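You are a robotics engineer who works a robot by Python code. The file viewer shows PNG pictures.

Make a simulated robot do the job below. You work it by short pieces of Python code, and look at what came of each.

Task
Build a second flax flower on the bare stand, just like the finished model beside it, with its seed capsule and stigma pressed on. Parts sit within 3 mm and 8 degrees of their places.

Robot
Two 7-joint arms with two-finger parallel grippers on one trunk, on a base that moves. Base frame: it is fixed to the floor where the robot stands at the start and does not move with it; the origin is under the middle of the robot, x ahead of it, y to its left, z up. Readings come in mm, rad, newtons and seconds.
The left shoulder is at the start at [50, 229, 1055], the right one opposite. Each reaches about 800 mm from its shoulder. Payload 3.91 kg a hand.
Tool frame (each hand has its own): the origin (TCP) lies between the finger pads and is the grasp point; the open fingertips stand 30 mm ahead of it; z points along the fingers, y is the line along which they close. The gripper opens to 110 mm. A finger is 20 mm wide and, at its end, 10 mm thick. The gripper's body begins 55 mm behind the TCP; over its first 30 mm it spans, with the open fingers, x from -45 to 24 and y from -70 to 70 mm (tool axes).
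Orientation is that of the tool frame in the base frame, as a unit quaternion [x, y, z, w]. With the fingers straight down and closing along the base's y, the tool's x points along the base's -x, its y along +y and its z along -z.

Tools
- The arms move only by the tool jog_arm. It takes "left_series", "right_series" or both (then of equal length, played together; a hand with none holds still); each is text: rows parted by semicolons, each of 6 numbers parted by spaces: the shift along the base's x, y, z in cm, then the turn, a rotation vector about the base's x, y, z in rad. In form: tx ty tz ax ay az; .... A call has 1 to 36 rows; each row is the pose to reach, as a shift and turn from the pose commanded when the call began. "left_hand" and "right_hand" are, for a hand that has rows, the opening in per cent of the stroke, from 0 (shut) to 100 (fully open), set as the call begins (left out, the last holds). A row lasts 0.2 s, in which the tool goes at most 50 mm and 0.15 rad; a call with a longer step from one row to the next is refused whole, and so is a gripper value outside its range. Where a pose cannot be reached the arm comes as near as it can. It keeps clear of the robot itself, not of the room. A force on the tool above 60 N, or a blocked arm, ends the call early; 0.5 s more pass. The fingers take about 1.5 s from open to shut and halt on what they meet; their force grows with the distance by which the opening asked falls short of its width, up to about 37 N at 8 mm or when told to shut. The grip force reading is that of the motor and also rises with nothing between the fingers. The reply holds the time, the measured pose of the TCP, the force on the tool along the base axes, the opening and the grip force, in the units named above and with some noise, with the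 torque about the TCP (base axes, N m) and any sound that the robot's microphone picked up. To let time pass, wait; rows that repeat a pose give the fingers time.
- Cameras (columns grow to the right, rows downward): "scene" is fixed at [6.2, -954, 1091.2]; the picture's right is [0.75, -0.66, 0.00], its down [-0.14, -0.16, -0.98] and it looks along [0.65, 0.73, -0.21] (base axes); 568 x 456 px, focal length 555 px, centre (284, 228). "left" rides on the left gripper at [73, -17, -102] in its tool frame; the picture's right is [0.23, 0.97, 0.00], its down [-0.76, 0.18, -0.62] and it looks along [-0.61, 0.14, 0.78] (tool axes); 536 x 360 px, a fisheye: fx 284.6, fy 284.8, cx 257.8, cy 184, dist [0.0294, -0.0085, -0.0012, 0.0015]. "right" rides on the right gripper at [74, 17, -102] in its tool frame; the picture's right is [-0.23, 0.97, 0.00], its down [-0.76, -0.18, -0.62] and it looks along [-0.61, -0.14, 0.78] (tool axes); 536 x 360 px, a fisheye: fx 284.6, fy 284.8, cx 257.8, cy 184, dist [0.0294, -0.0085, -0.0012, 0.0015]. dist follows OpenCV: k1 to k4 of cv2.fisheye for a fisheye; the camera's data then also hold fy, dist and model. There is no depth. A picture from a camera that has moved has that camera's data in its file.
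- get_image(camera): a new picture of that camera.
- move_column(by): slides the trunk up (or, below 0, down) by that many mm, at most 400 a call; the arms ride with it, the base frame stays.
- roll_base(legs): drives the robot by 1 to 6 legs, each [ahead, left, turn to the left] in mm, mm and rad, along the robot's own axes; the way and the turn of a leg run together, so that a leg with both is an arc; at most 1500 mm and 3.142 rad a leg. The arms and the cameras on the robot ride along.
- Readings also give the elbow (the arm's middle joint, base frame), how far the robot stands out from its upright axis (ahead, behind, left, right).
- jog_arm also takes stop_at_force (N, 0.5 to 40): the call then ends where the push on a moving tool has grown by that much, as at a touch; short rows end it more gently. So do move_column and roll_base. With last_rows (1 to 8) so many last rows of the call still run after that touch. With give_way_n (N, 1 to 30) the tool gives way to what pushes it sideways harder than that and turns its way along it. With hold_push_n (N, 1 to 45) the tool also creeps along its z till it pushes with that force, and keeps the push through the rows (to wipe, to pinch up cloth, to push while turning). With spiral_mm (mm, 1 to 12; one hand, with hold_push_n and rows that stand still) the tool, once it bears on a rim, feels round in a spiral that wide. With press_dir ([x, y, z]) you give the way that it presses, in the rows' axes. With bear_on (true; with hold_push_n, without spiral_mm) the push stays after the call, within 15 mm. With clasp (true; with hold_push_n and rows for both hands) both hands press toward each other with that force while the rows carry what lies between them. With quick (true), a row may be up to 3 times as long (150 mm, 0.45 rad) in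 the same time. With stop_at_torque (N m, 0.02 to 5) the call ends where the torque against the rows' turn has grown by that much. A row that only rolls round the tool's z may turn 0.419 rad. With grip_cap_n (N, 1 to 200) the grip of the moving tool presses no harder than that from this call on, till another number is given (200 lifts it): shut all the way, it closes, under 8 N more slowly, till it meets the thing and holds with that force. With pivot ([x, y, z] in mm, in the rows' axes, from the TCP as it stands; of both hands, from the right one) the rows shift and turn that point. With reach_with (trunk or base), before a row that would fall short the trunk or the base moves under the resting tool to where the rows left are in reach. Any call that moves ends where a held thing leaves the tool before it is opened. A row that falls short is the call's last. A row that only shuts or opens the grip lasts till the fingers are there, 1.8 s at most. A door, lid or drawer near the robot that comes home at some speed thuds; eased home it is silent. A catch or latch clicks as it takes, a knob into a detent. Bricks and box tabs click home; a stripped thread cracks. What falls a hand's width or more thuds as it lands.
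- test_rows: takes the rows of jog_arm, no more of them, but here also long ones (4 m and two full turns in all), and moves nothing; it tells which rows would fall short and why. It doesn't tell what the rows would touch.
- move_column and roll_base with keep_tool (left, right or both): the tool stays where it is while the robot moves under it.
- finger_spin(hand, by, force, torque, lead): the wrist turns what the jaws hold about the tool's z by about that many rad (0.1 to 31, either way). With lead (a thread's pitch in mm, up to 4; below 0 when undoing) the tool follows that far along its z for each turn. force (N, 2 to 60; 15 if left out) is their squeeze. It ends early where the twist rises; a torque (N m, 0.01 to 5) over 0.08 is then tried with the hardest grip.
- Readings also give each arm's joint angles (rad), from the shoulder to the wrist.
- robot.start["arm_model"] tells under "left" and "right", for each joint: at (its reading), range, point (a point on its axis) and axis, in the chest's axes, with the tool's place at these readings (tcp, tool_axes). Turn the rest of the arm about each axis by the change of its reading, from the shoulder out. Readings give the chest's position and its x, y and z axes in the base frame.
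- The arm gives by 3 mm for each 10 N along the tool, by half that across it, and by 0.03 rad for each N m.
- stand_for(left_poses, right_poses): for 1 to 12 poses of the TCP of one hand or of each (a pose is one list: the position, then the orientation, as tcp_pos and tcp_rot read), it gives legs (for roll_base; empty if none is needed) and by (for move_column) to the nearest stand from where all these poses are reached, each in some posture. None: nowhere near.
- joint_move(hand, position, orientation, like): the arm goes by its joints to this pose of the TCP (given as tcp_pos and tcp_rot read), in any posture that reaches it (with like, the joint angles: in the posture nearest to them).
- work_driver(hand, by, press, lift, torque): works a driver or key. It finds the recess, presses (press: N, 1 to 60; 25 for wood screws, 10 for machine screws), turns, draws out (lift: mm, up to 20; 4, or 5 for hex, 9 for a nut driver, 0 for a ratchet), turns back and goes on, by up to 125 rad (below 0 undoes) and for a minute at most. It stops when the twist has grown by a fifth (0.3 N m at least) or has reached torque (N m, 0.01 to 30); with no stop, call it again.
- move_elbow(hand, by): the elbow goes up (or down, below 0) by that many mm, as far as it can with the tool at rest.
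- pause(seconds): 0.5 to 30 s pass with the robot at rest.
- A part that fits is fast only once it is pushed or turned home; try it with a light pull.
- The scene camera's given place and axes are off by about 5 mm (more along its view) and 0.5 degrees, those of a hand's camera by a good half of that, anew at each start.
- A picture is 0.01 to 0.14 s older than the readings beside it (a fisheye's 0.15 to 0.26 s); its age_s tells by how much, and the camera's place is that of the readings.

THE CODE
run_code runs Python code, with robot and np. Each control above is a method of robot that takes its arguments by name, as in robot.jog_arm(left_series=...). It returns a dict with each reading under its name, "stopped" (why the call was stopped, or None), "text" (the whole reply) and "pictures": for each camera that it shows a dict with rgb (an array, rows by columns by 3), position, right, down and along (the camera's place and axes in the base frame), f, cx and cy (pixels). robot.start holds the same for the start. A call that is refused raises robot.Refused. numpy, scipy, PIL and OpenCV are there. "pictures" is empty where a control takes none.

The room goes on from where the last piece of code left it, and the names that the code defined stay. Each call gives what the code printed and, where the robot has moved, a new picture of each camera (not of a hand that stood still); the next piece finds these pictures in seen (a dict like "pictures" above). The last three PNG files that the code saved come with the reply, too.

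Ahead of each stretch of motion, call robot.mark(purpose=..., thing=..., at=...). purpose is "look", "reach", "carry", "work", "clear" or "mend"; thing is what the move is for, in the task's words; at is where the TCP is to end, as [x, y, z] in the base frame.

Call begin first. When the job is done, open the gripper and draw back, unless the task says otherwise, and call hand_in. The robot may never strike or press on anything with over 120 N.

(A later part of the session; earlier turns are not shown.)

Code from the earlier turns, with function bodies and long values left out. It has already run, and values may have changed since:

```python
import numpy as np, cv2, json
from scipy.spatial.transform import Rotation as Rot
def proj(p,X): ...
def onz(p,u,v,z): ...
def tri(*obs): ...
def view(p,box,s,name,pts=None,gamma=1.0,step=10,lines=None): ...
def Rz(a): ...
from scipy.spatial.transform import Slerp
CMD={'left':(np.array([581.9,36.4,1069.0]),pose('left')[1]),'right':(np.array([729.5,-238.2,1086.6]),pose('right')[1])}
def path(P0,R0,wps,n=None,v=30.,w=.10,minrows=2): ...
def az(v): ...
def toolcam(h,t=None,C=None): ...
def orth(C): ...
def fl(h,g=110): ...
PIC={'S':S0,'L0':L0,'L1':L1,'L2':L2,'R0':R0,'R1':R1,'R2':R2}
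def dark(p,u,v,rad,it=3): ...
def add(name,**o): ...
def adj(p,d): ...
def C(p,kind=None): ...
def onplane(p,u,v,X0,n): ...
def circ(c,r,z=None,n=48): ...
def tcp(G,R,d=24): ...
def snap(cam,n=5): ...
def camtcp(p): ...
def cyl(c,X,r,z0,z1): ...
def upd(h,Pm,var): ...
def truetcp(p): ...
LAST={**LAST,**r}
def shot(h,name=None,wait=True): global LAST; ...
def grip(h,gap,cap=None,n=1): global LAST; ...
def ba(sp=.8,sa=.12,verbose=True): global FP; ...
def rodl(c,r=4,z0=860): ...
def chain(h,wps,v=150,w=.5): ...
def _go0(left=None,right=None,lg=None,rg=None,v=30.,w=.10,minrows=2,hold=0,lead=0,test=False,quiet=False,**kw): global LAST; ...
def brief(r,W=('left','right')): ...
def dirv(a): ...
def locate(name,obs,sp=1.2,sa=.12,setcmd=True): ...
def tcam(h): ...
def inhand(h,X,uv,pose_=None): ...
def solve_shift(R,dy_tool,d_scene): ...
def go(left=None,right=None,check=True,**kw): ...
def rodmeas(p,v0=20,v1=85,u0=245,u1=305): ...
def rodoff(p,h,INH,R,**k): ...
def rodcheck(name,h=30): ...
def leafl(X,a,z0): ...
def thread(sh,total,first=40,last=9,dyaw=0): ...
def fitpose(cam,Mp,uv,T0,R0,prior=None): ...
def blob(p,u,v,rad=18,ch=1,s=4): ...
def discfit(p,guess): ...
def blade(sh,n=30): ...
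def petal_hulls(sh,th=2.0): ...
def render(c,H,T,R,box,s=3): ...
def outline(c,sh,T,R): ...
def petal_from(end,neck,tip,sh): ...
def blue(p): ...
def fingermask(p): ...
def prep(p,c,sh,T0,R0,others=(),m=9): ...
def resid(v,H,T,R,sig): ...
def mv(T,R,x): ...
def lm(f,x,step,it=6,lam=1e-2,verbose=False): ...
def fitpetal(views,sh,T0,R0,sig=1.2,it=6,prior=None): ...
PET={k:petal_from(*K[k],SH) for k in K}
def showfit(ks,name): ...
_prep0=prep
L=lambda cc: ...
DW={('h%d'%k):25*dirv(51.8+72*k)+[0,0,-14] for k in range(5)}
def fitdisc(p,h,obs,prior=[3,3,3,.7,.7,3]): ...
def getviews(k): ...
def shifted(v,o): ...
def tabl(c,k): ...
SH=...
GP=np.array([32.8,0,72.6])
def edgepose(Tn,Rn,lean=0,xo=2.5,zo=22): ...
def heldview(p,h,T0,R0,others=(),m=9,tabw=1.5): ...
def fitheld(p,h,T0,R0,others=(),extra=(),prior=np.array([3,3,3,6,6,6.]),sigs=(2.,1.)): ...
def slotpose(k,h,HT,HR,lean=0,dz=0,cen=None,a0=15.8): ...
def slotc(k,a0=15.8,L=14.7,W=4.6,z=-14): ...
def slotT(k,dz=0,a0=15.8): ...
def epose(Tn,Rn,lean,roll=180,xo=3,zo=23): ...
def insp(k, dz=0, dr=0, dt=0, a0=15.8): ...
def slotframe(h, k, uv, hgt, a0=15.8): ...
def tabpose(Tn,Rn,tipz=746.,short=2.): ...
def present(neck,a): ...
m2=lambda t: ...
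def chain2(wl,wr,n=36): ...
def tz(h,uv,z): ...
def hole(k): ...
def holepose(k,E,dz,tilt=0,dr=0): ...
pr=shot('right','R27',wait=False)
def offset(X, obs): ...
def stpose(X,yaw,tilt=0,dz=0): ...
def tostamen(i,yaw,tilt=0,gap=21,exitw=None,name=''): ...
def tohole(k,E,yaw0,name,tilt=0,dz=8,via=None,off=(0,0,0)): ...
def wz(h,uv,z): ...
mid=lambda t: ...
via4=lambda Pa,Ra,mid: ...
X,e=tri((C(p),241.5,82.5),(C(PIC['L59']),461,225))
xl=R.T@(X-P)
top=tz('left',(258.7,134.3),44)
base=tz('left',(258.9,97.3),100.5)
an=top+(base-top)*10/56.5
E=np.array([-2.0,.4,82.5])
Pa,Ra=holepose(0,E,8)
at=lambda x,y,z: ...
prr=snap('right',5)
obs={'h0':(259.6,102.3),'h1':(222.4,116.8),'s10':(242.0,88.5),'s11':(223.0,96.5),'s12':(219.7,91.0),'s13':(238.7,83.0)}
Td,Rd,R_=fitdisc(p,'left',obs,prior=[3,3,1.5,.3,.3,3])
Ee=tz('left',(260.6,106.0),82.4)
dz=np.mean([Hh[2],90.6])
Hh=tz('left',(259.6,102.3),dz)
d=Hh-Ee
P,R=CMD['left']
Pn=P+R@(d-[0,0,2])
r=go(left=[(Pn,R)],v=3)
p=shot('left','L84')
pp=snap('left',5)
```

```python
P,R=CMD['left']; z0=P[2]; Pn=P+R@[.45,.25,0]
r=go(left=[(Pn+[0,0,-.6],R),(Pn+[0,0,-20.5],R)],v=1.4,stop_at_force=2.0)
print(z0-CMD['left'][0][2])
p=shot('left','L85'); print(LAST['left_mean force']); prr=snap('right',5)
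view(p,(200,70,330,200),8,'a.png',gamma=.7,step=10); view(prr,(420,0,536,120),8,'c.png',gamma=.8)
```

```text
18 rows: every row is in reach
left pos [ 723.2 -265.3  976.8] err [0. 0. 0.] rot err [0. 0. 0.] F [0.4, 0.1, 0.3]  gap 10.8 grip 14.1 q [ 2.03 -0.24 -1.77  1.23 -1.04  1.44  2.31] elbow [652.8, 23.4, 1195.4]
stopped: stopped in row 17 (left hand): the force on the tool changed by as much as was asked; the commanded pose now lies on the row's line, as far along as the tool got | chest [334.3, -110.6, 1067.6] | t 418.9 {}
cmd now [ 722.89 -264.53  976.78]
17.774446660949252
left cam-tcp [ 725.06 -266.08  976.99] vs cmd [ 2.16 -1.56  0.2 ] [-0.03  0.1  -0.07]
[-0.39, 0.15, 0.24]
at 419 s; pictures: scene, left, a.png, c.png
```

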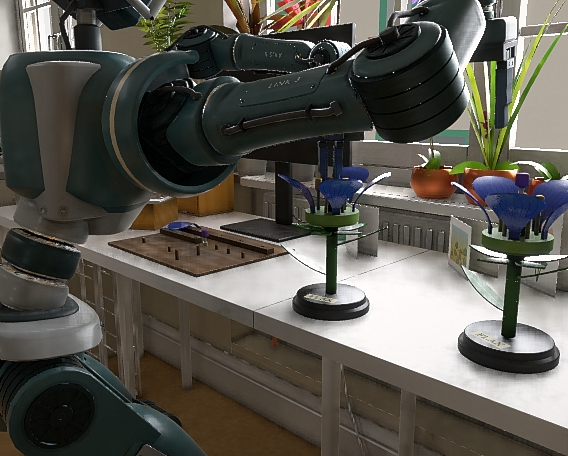

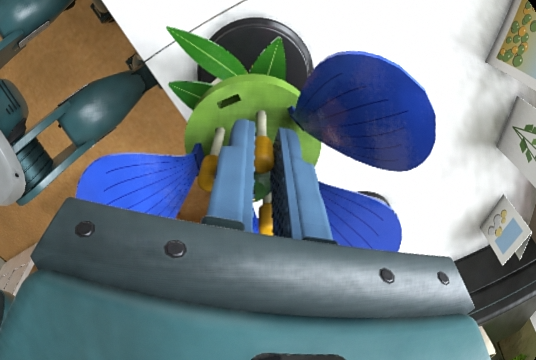

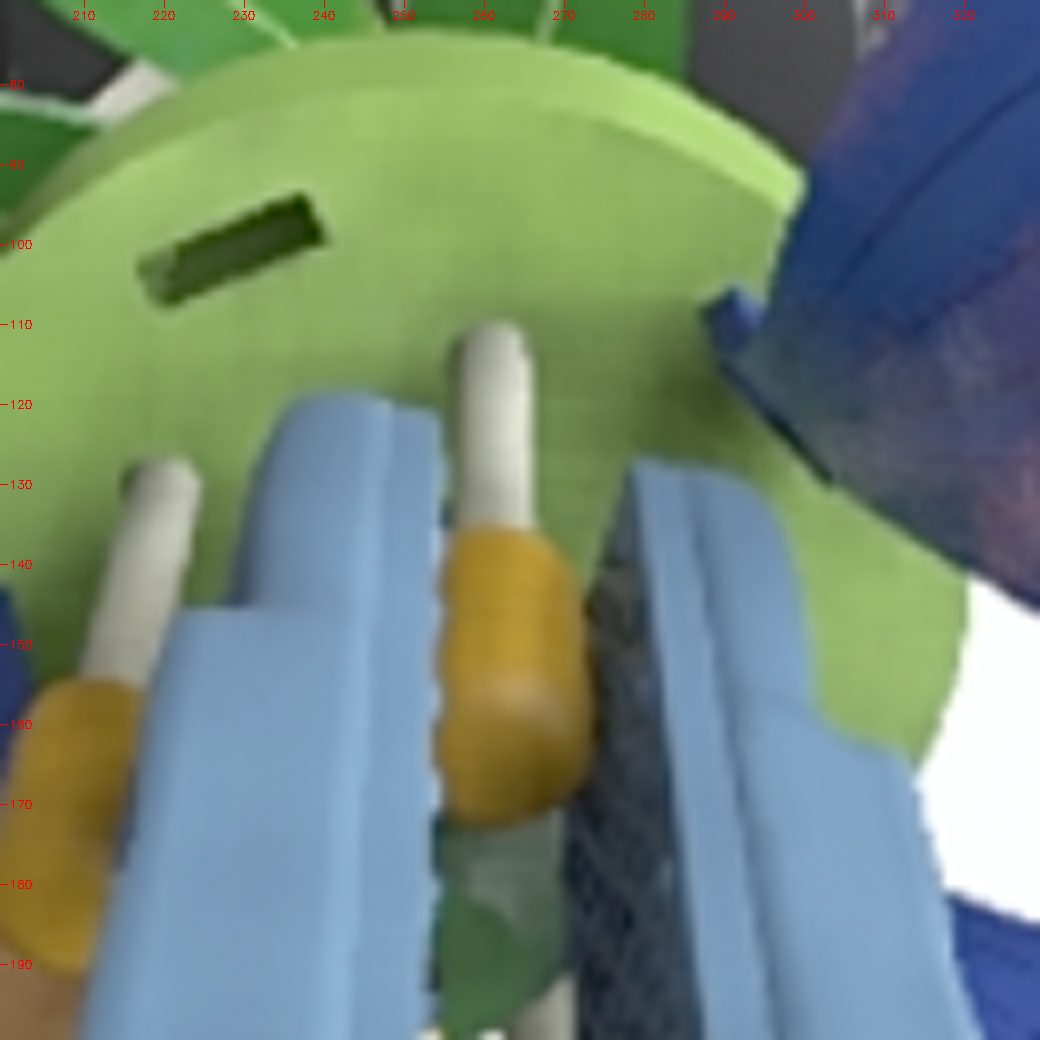

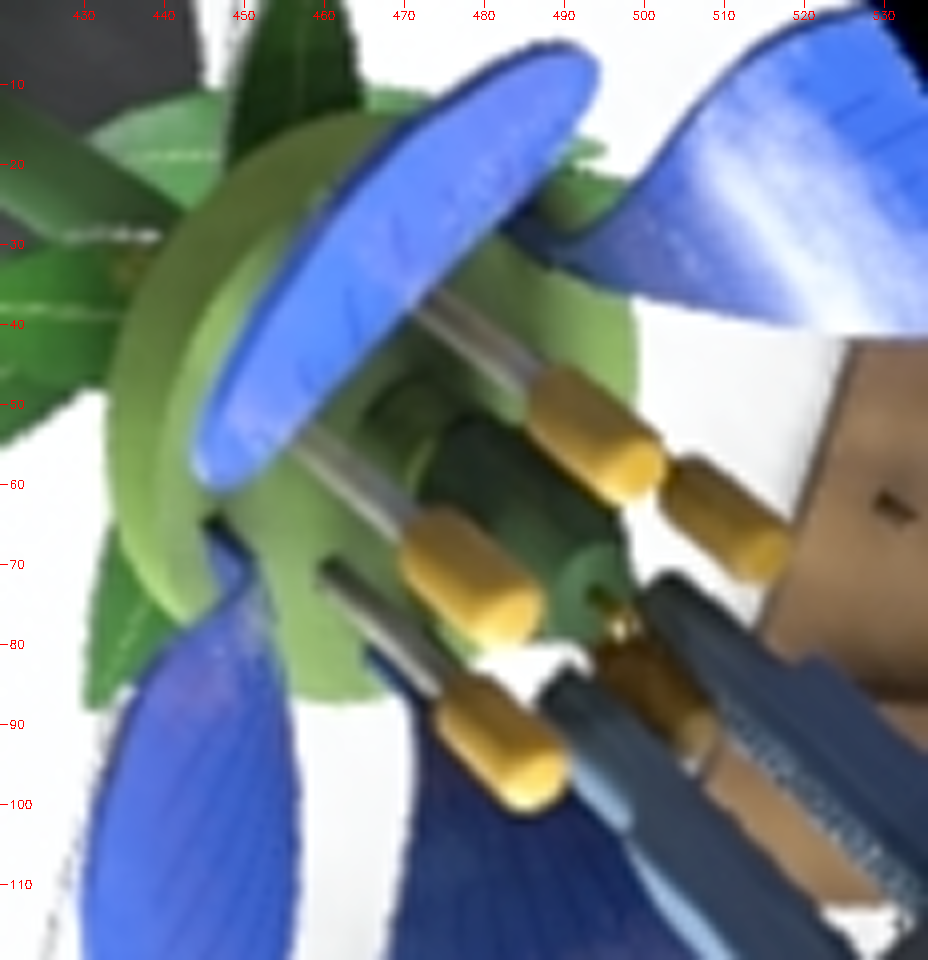

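```python
vs=[]
for n in('L81','L82'):
    v=_prep0(PIC[n],C(PIC[n]),SH,*PET[5],others=[],m=12); vs.append(v)
T5,R5,cc,x=fitpetal(vs,SH,*PET[5],sig=2.,prior=np.array([6,6,.7,2,2,6.])); print(x,cc)
T5,R5,cc,x=fitpetal(vs,SH,T5,R5,sig=1.,prior=np.array([3,3,.5,1,1,3.])); print(x,cc)
print('GP',T5+R5@GP,'end',T5,'az',az(R5[:,2]),'inc',np.degrees(np.arcsin(R5[2,2])))
view(PIC['L81'],(250,40,410,170),6,'a.png',gamma=.7,lines=[outline(C(PIC['L81']),SH,T5,R5),outline(C(PIC['L81']),SH,*PET[5])][:1])
G5,RG5=epose(T5,R5,4,roll=0,xo=0,zo=22); print(G5,RG5.round(2))
P,R=CMD['left']; A5=G5-RG5[:,2]*42
sl=Slerp([0,1],Rot.from_matrix([R,RG5])); mid=lambda t:sl(t).as_matrix()
w5=[(P+[0,0,28],R),(P+[2,36,44],R),(np.array([735,-120,1010.]),mid(.1)),(np.array([750,120,935.]),mid(.55)),(A5+[-8,-70,38],mid(.95)),(A5,RG5)]
I5,RI5=epose(*slotT(1,0,17.5),4,roll=0,xo=0,zo=22)
sl2=Slerp([0,1],Rot.from_matrix([RG5,RI5])); m2=lambda t:sl2(t).as_matrix()
print(chain('left',w5+[(G5,RG5),(G5+[0,-4,20],RG5),(G5+[-4,-50,65],RG5),(np.array([755,100,960.]),m2(.55)),(I5+[8,90,45],RI5),(I5+[0,0,27],RI5),(I5,RI5)]))
```

```text
[ 2.33  0.69  0.19 -3.61  0.01  0.41] 73.07478061290782
[-0.02  0.05  0.12  0.01  0.02 -0.03] 127.19326792595919
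GP [793.28 387.31 765.99] end [870.11 391.03 745.25] az -178.7774092988033 inc 39.36225198102731
[777.29 387.07 781.09] [[ 0.68  0.06  0.73]
 [ 0.08 -1.    0.01]
 [ 0.73  0.05 -0.69]]
every row is in reach
at 419 s; pictures: scene, a.png
```

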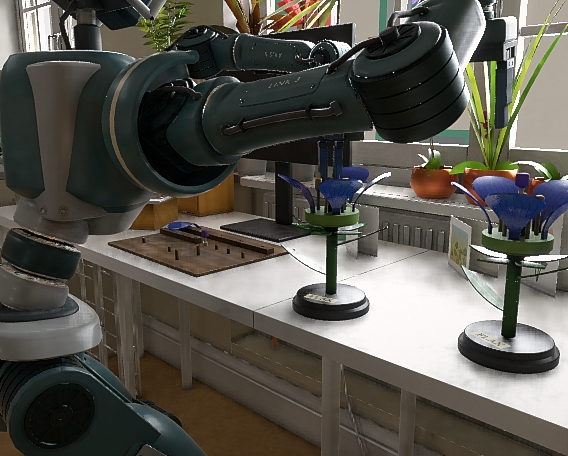

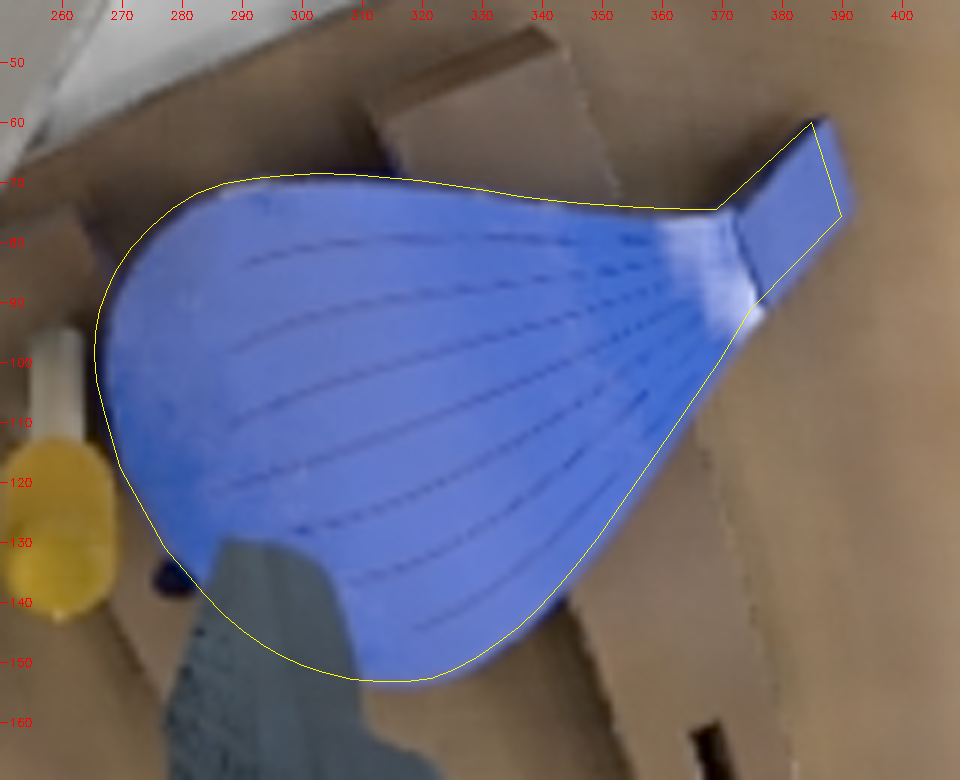

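```python
R5=PET[5][1]; T5=np.array([792.6,387.3,765.8])-R5@GP; PET[5]=(T5,R5)
G5,RG5=epose(T5,R5,4,roll=0,xo=0,zo=22); A5=G5-RG5[:,2]*42
sl=Slerp([0,1],Rot.from_matrix([R,RG5])); mid=lambda t:sl(t).as_matrix()
w5=[(P+[0,0,28],R),(P+[2,36,44],R),(np.array([735,-120,1010.]),mid(.1)),(np.array([750,120,935.]),mid(.55)),(A5+[-8,-70,38],mid(.95)),(A5,RG5)]
def handpts(g):
    pts=[]
    for s_ in(-1,1):
        for x in(-10,10):
            for z in np.arange(-55,31,5):
                pts.append([x,s_*(g/2+(10 if z>2 else 15)),z]); pts.append([x,s_*g/2,z])
        for x in np.linspace(-45,24,8):
            for z in(-55,-70,-85): pts.append([x,s_*70,z])
    for y in np.linspace(-70,70,15):
        for x in(-45,24): pts.append([x,y,-55])
    for dx in(-15,15):
        for dy in(-15,15): pts.append([73+dx,-17+dy,-95])
    return np.array(pts,float)
def liddist(X):
    q=X-[772,445,0]; a=q@dirv(36); b=q@dirv(126); ins=np.clip((815-X[:,2])/82,0,1)*33
    da=np.maximum(ins-a,0); db=np.maximum(ins-b,0); dz=np.maximum(X[:,2]-828,0)
    return np.sqrt(da**2+db**2+dz**2)
def sweep(P0,R0,wps,g,n=40):
    out=[]
    for a,b in zip(*path(P0,R0,wps,n)):
        X=a+handpts(g)@b.T; out.append((liddist(X).min(),X[:,2].min()))
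    return np.array(out)
print(sweep(P,R,w5,84)[-8:].round(0).T); print(sweep(A5,RG5,[(G5,RG5)],84,6).round(0).T)
print(sweep(G5,RG5,[(G5+[0,-5,18],RG5),(G5+[-4,-50,62],RG5)],72,10).round(0).T)
X=G5+handpts(84)@RG5.T; m=(X[:,0]<781); print('lowest over stamen rack',X[m,2].min())
```

```text
[[ 92.  77.  63.  50.  39.  29.  22.  16.]
 [825. 819. 812. 805. 798. 792. 786. 781.]]
[[ 16.  15.  12.  12.  12.  12.]
 [777. 772. 767. 761. 756. 752.]]
[[ 15.  13.  14.  18.  24.  31.  39.  46.  53.  59.]
 [758. 765. 773. 780. 788. 796. 802. 807. 812. 814.]]
lowest over stamen rack 763.8676728640322
at 419 s; pictures: none, as the robot has not moved
```

```python
P,R=CMD['left']
robot.mark(purpose='clear',thing='fifth stamen, seated in its hole',at=[float(x) for x in P+[0,10,40]])
grip('left',18)
r=go(left=[(P+[0,0,26],R),(P+[1,8,38],R)],v=14)
robot.mark(purpose='reach',thing='fifth petal on the board',at=[float(x) for x in G5])
r=go(left=[(P+[4,44,46],R)]+w5[2:],v=26,w=.08,lg=84)
p=shot('left','L86'); prr=snap('right',5)
P,R=truetcp(p)
T0=R.T@(PET[5][0]-P); R0=R.T@PET[5][1]
T1,R1=fitheld(p,'left',T0,R0,prior=np.array([3,3,2,2,1.5,3.]))
print('GP tool',T0+R0@GP,T1+R1@GP,R0.round(2),R1.round(2))
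view(p,(100,0,400,230),4,'a.png',gamma=.8,step=10,lines=[outline(tcam('left'),SH,T1,R1)]); view(prr,(420,0,536,120),8,'c.png',gamma=.8)
```

```text
left pos [ 723.3 -265.2  976.8] err [ 0.41 -0.67  0.02] rot err [-0.15  0.05  0.28] F [-0.3, -0.6, 0.3] [0.12, 0.11, -0.08] gap 17.8 grip 0.1 q [ 2.03 -0.24 -1.78  1.23 -1.04  1.44  2.31] elbow [652.8, 23.4, 1195.4]
right pos [ 690.4 -544.8 1093.3] err [ 0.32  0.17 -1.28] rot err [-0.09 -0.24 -0.18] F [1.0, 0.3, -0.8] [-0.23, 0.21, 0.16] gap 80.1 grip 0.0 q [ 2.45  1.44 -1.8   1.83 -1.33  1.99 -2.84] elbow [428.9, -642.9, 1110.6]
stopped: None | chest [334.4, -110.6, 1067.6] | t 419.9 {}
5 rows: every row is in reach
left pos [ 723.5 -257.4 1016.5] err [-0.39 -0.87  1.72] rot err [-0.26  0.    0.43] F [0.6, 0.0, -0.5]  gap 17.8 grip 0.0 q [ 2.09 -0.22 -1.73  1.21 -1.    1.51  2.29] elbow [643.1, 31.6, 1211.6]
stopped: None | chest [334.3, -110.6, 1067.6] | t 421.2 {}
30 rows: every row is in reach
left pos [747.3 384.6 810.1] err [1.26 0.46 0.51] rot err [-0.43  0.22  0.38] F [-0.1, 0.1, -0.7]  gap 83.8 grip 0.1 q [ 1.78  1.8  -2.18  1.99 -2.28  0.49  0.65] elbow [327.8, 425.6, 1045.0]
stopped: None | chest [334.4, -110.7, 1068.0] | t 427.6 {}
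left cam-tcp [747.65 382.36 812.1 ] vs cmd [ 1.34 -1.89  2.4 ] [-0.3   0.14  0.4 ]
held fit [ 1.38 -0.07 -2.41 -0.6  -1.18 -1.18] 25.1
held fit [ 0.09 -0.05 -0.11 -0.13 -0.11 -0.18] 43.1
GP tool [-2.68 -1.76 64.64] [-0.84 -1.65 61.7 ] [[-1.   -0.01 -0.07]
 [-0.01  1.   -0.  ]
 [ 0.07 -0.   -1.  ]] [[-1.    0.02 -0.05]
 [ 0.02  1.   -0.01]
 [ 0.05 -0.01 -1.  ]]
at 428 s; pictures: scene, left, a.png, c.png
```

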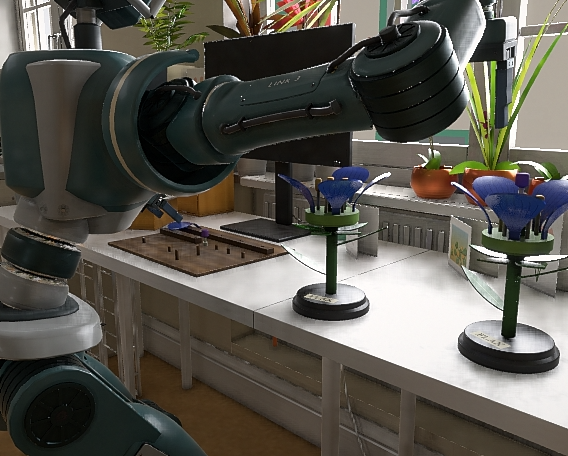

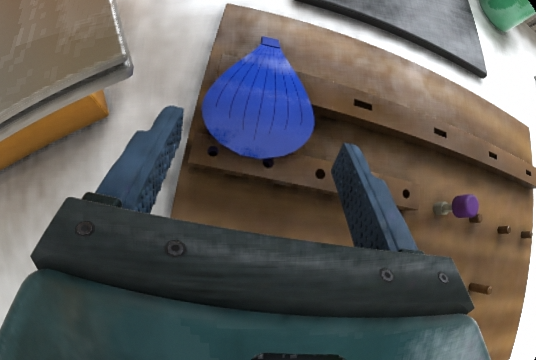

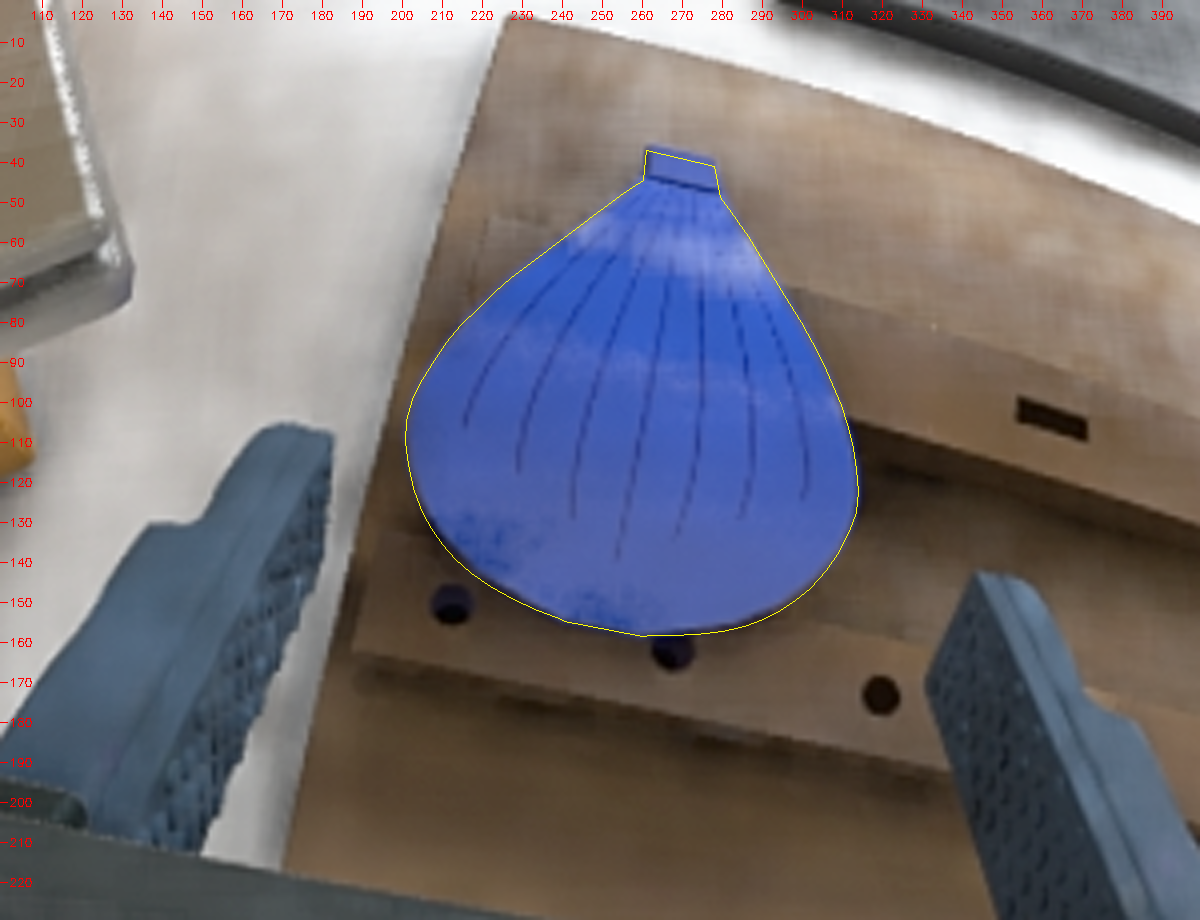

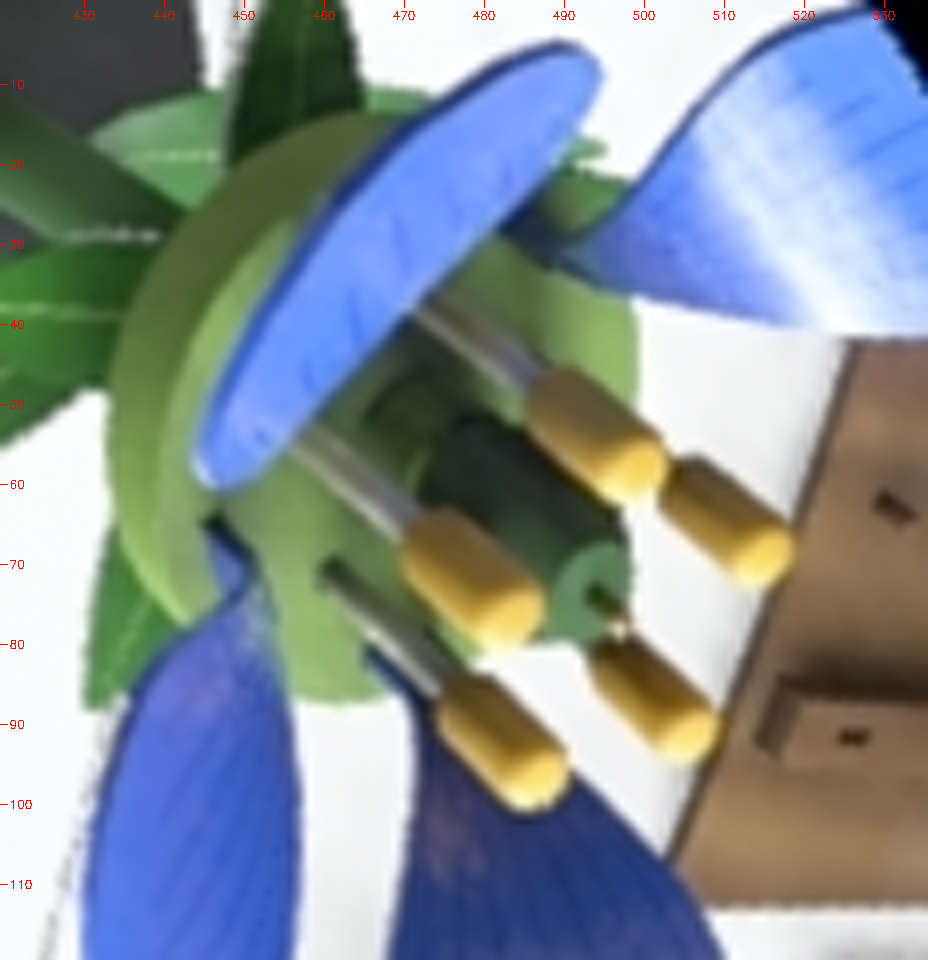

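```python
X=onz(C(p),128,62,826); print('lid corner',X,R.T@(X-P))
P,R=CMD['left']; d=np.array([-1.6,-1.6,42.]); dR=Rz(-1.); Rn=R@dR
r=go(left=[(P+R@[-1.6,-1.6,14],Rn),(P+R@d,Rn)],v=8,stop_at_force=4)
p=shot('left','L87')
T2,R2=fitheld(p,'left',dR.T@(T1-d),dR.T@R1,prior=np.array([3,3,3,1.5,1.5,3.]))
print('GP tool',T2+R2@GP,R2.round(2))
view(p,(100,20,400,240),4,'a.png',gamma=.8,step=10,lines=[outline(tcam('left'),SH,T2,R2)])
```

```text
lid corner [778.41 451.42 826.  ] [ 33.69 -67.15  16.28]
7 rows: every row is in reach
left pos [775.1 389.3 781.2] err [-0.59  1.43  1.38] rot err [-0.4   0.14  0.14] F [0.1, 0.6, -0.4]  gap 83.8 grip 0.0 q [ 1.79  1.64 -2.3   1.86 -2.42  0.38  0.88] elbow [376.9, 428.1, 1054.3]
stopped: None | chest [334.5, -110.7, 1068.0] | t 430.2 {}
left cam-tcp [775.8  386.2  780.43] vs cmd [ 0.22 -1.94  0.35] [-0.31  0.15  0.21]
held fit [1.73 0.35 1.41 0.4  0.03 0.37] 58.3
held fit [ 0.    0.    0.01  0.    0.   -0.  ] 69.1
GP tool [ 2.49  0.31 21.12] [[-1.   -0.01 -0.05]
 [-0.01  1.   -0.01]
 [ 0.05 -0.01 -1.  ]]
at 431 s; pictures: scene, left, a.png
```

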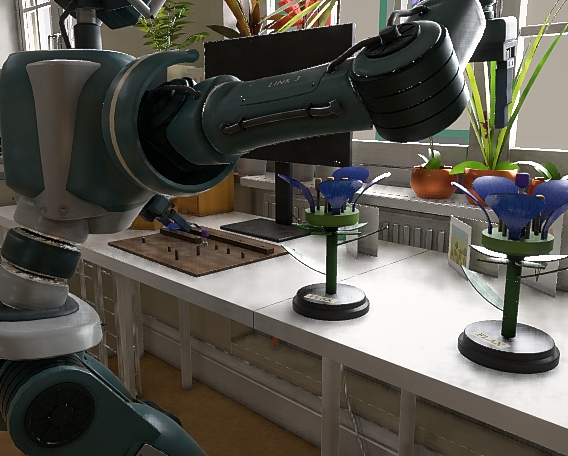

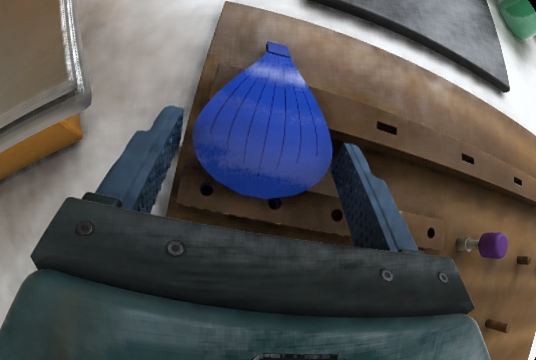

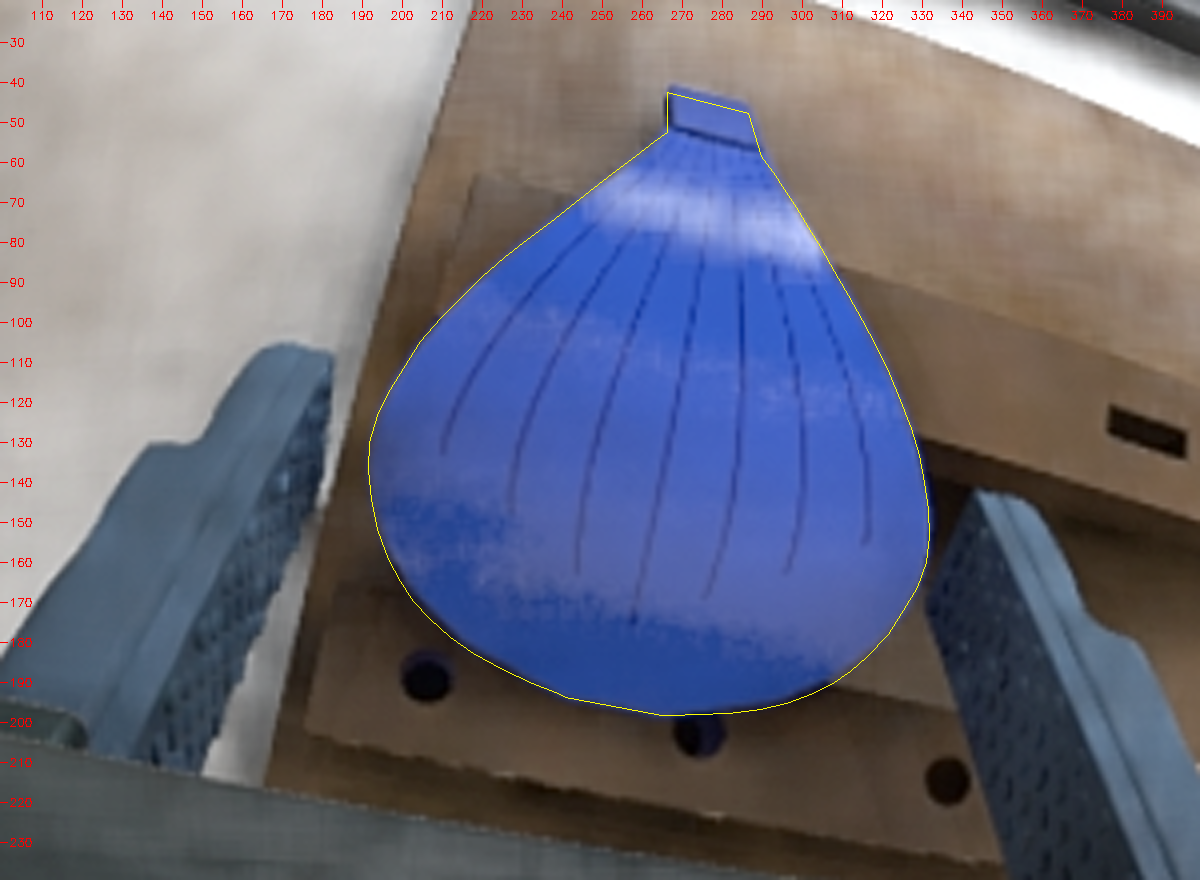

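```python
r=grip('left',0,cap=15); assert 69<r['left_finger_gap']<74
p=shot('left','L88'); pp=snap('left',5)
T3,R3=fitheld(p,'left',T2,R2,prior=np.array([3,3,3,2,2,3.]))
print('GP tool',T3+R3@GP,T3,R3)
view(pp,(255,30,300,70),22,'a.png',gamma=.8,step=2)
view(p,(150,20,380,215),5,'b.png',gamma=.8,step=10,lines=[outline(tcam('left'),SH,T3,R3)])
```

```text
left pos [774.8 389.2 781.4] err [-0.78  1.06  1.32] rot err [-0.4   0.14  0.14] F [0.5, 0.0, 0.3] [0.13, -0.18, -0.13] gap 71.5 grip 12.7 q [ 1.79  1.65 -2.3   1.86 -2.43  0.38  0.88] elbow [377.4, 428.2, 1050.5]
right pos [ 690.4 -544.8 1093.3] err [ 0.32  0.17 -1.28] rot err [-0.09 -0.24 -0.18] F [-0.7, 1.0, -0.6] [0.19, 0.08, 0.09] gap 80.1 grip 0.1 q [ 2.45  1.44 -1.8   1.83 -1.34  1.98 -2.84] elbow [424.6, -645.6, 1113.4]
stopped: None | chest [334.4, -110.7, 1068.0] | t 431.9 {}
left cam-tcp [775.81 386.2  780.44] vs cmd [ 0.23 -1.93  0.36] [-0.31  0.14  0.22]
held fit [-0.07 -0.29  0.26  0.14  0.21  0.56] 38.7
held fit [0. 0. 0. 0. 0. 0.] 64.8
GP tool [ 2.36 -0.13 21.45] [39.05  0.89 92.16] [[-1.   -0.02 -0.05]
 [-0.02  1.   -0.01]
 [ 0.05 -0.   -1.  ]]
at 432 s; pictures: scene, left, a.png, b.png
```

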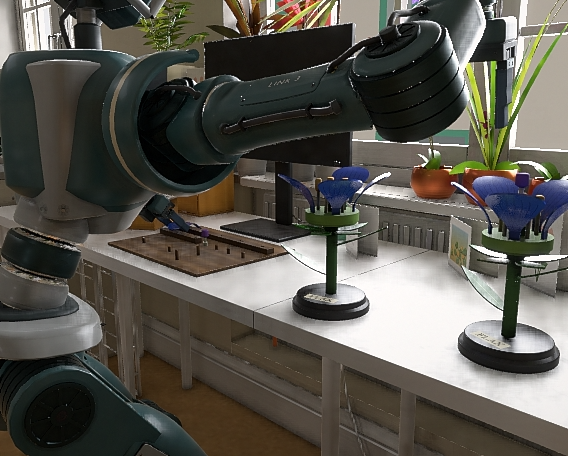

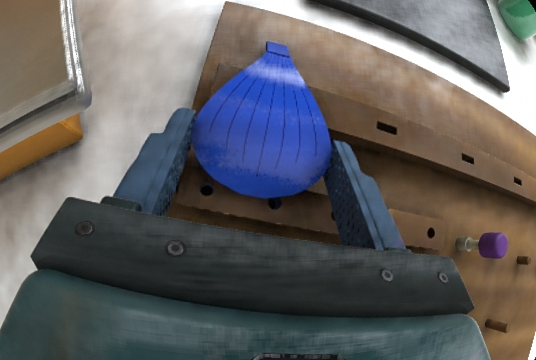

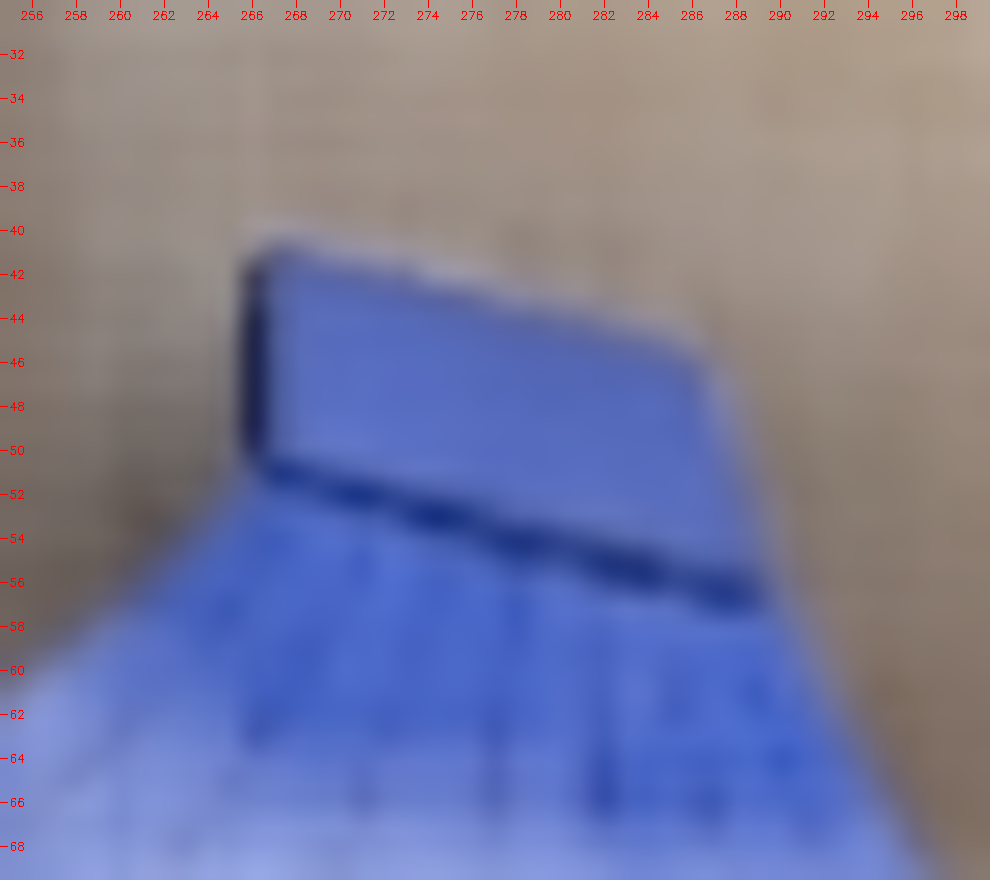

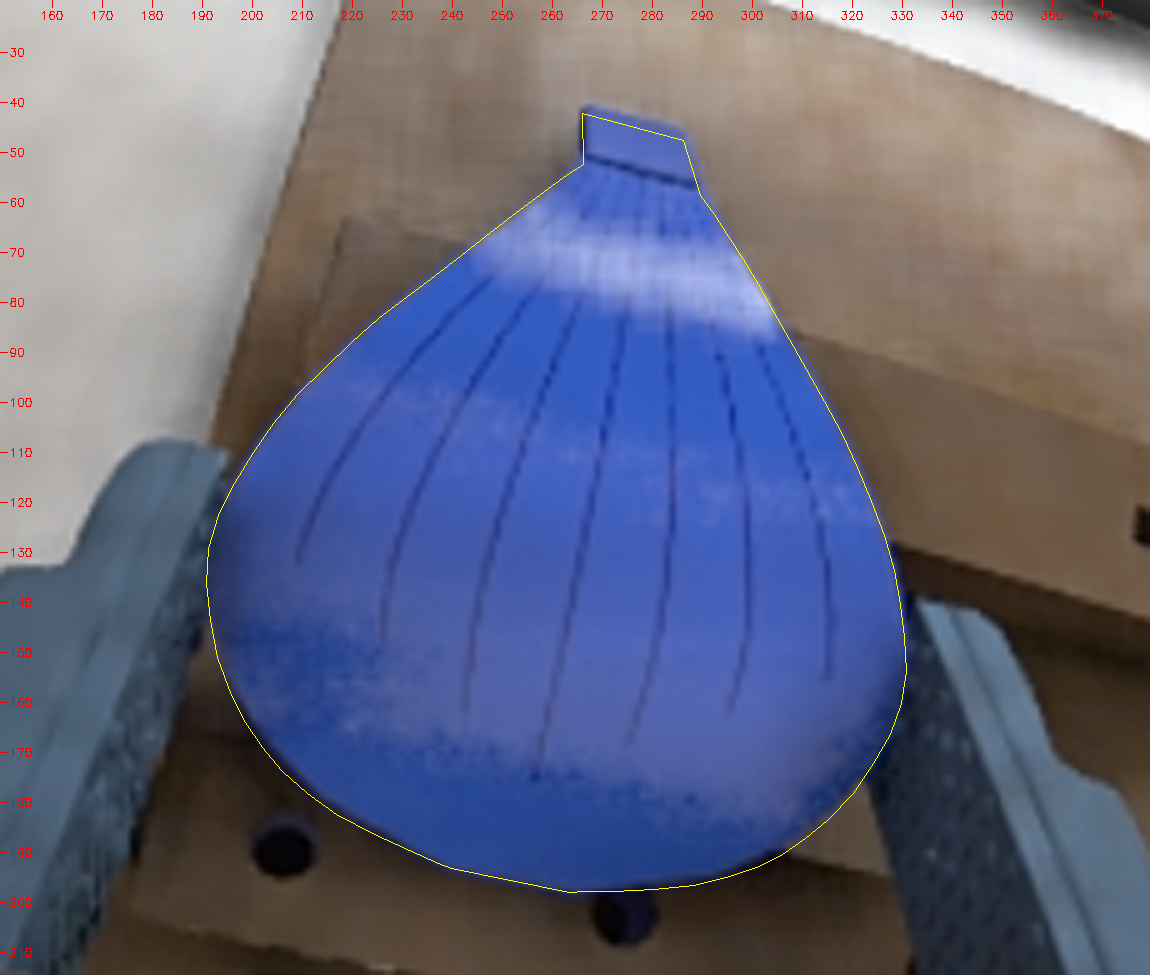

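```python
e1,e2=tz('left',(266.3,40.3),94.5),tz('left',(286.6,45.3),94.5); print(e1,e2,tz('left',(266.3,50.3),66.5),tz('left',(289,56.3),66.5))
HT=(e1+e2)/2-[1.5,0,0]; HR=orth(R3)
Pa,Ra=insp(1,10,2.0,a0=17.6); print(HT,Pa)
P,R=CMD['left']; sl2=Slerp([0,1],Rot.from_matrix([R,Ra])); m2=lambda t:sl2(t).as_matrix()
wps=[(P+[0,-5,18],R),(P+[-3,-50,62],R),(np.array([755,110,965.]),m2(.55)),(Pa+[10,100,20],m2(.97)),(Pa+[1,22,10],Ra),(Pa,Ra)]
print(sweep(P,R,wps,72,36)[:10].round(0).T)
for a,b in list(zip(*path(P,R,wps,36)))[::3]: print(a.round(0),(a+b@HT).round(0))
t=chain('left',wps+[insp(1,-17,0,a0=17.6)]); print(t); assert 'every row' in t
robot.mark(purpose='carry',thing='fifth petal to the last slot in the disc',at=[float(x) for x in insp(1,-16,0,a0=17.6)[0]])
r=go(left=wps,v=22,w=.07)
p=shot('left','L89'); pp=snap('left',5)
view(pp,(210,0,350,90),8,'a.png',gamma=.8,step=5)
s=snap('scene',5); view(s,(265,130,405,240),8,'b.png',gamma=.7,lines=[outline(C(s),SH,Pa+Ra@HT,Ra@HR)])
```

```text
[40.08 -6.01 94.5 ] [40.08  7.91 94.5 ] [38.83 -6.44 66.5 ] [38.59  7.14 66.5 ]
[38.58  0.95 94.5 ] [ 707.26 -214.47 1016.76]
[[ 13.  14.  22.  35.  50.  64.  79.  96. 114. 132.]
 [764. 775. 787. 798. 809. 818. 827. 835. 844. 852.]]
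[776. 385. 792.] [871. 391. 755.]
[774. 360. 826.] [869. 365. 789.]
[771. 318. 857.] [865. 318. 817.]
[768. 272. 886.] [857. 259. 839.]
[765. 221. 915.] [845. 196. 858.]
[760. 165. 942.] [829. 130. 875.]
[754. 104. 967.] [809.  63. 891.]
[744.  39. 996.] [783.  -4. 912.]
[ 732.  -27. 1021.] [755. -69. 931.]
[ 721.  -90. 1035.] [ 730. -127.  941.]
[ 713. -145. 1035.] [ 715. -180.  939.]
[ 708. -192. 1027.] [ 708. -225.  930.]
every row is in reach
36 rows: every row is in reach
left pos [ 707.5 -214.6 1015.7] err [ 0.24 -0.13 -1.06] rot err [0.05 0.23 0.26] F [-0.8, 0.0, 0.6]  gap 71.5 grip 12.3 q [ 2.   -0.09 -1.6   1.4  -1.14  1.63 -0.07] elbow [664.1, 72.3, 1194.9]
stopped: None | chest [334.3, -110.6, 1067.5] | t 440.1 {}
left cam-tcp [ 707.26 -216.68 1015.44] vs cmd [-0.04 -2.19 -1.14] [-0.13 -0.    0.26]
at 441 s; pictures: scene, left, a.png, b.png
```

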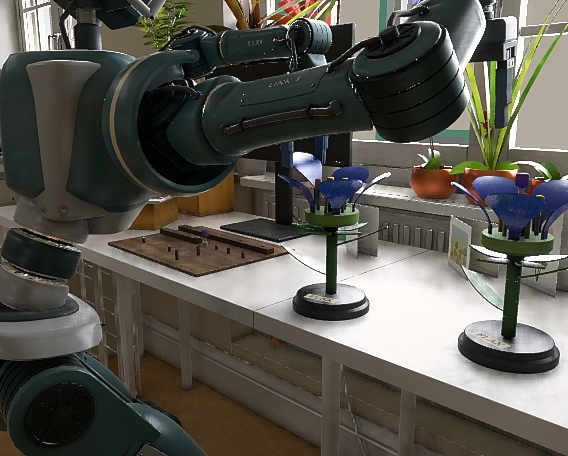

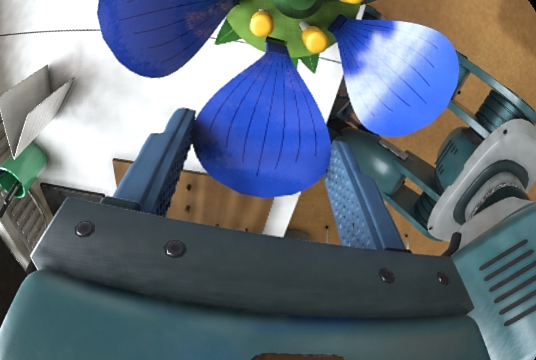

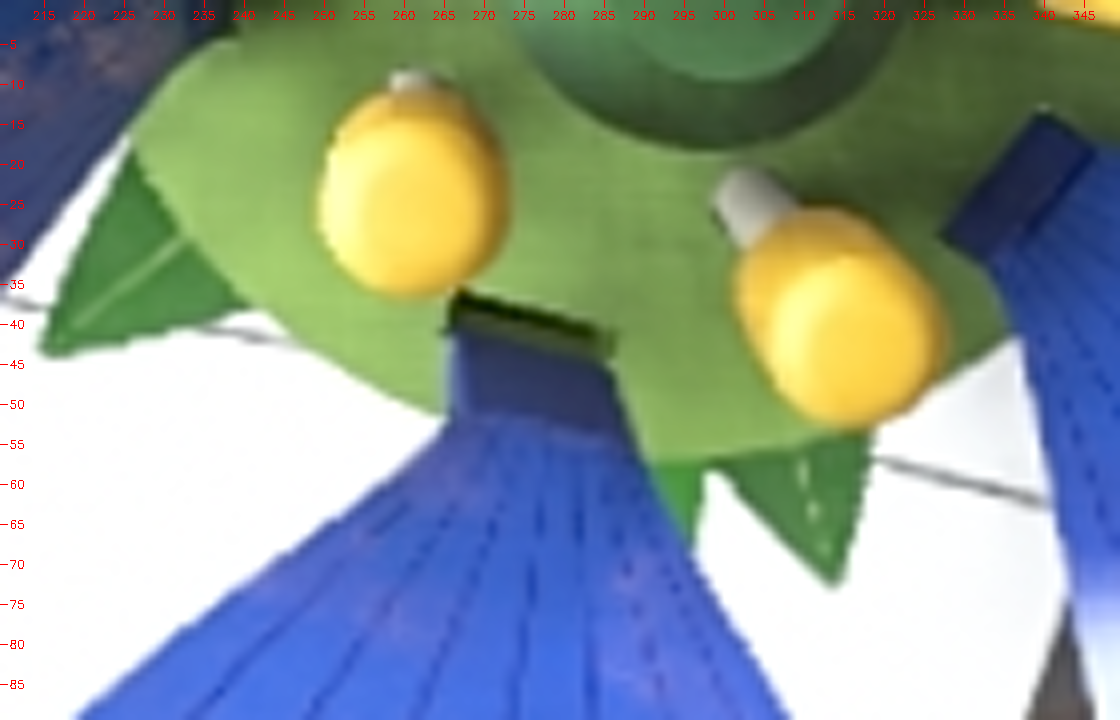

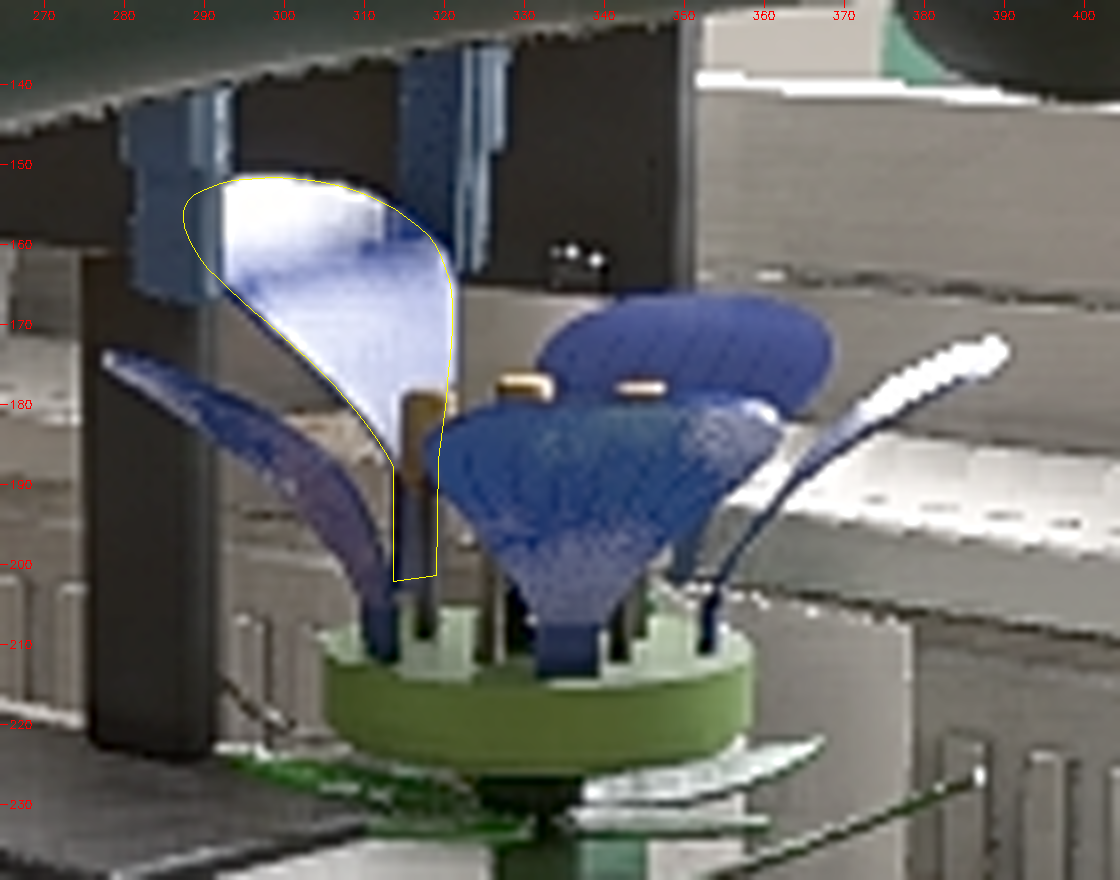

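```python
view(pp,(257,28,297,60),26,'a.png',gamma=.7,step=2)
for nm,uv,hh in(('slot in-L',(266.4,35.2),0),('slot in-R',(286.6,40.5),0),('tab end L',(266.3,40.3),8.5),('tab end R',(286.6,45.3),8.5)):
    print(nm,slotframe('left',1,uv,hh,a0=17.6))
prr=snap('right',5); view(prr,(470,40,536,110),13,'c.png',gamma=.8,step=5)
```

```text
slot in-L [-0.88 -7.28]
slot in-R [-0.94  7.22]
tab end L [ 0.88 -6.94]
tab end R [0.61 7.05]
at 441 s; pictures: a.png, c.png
```

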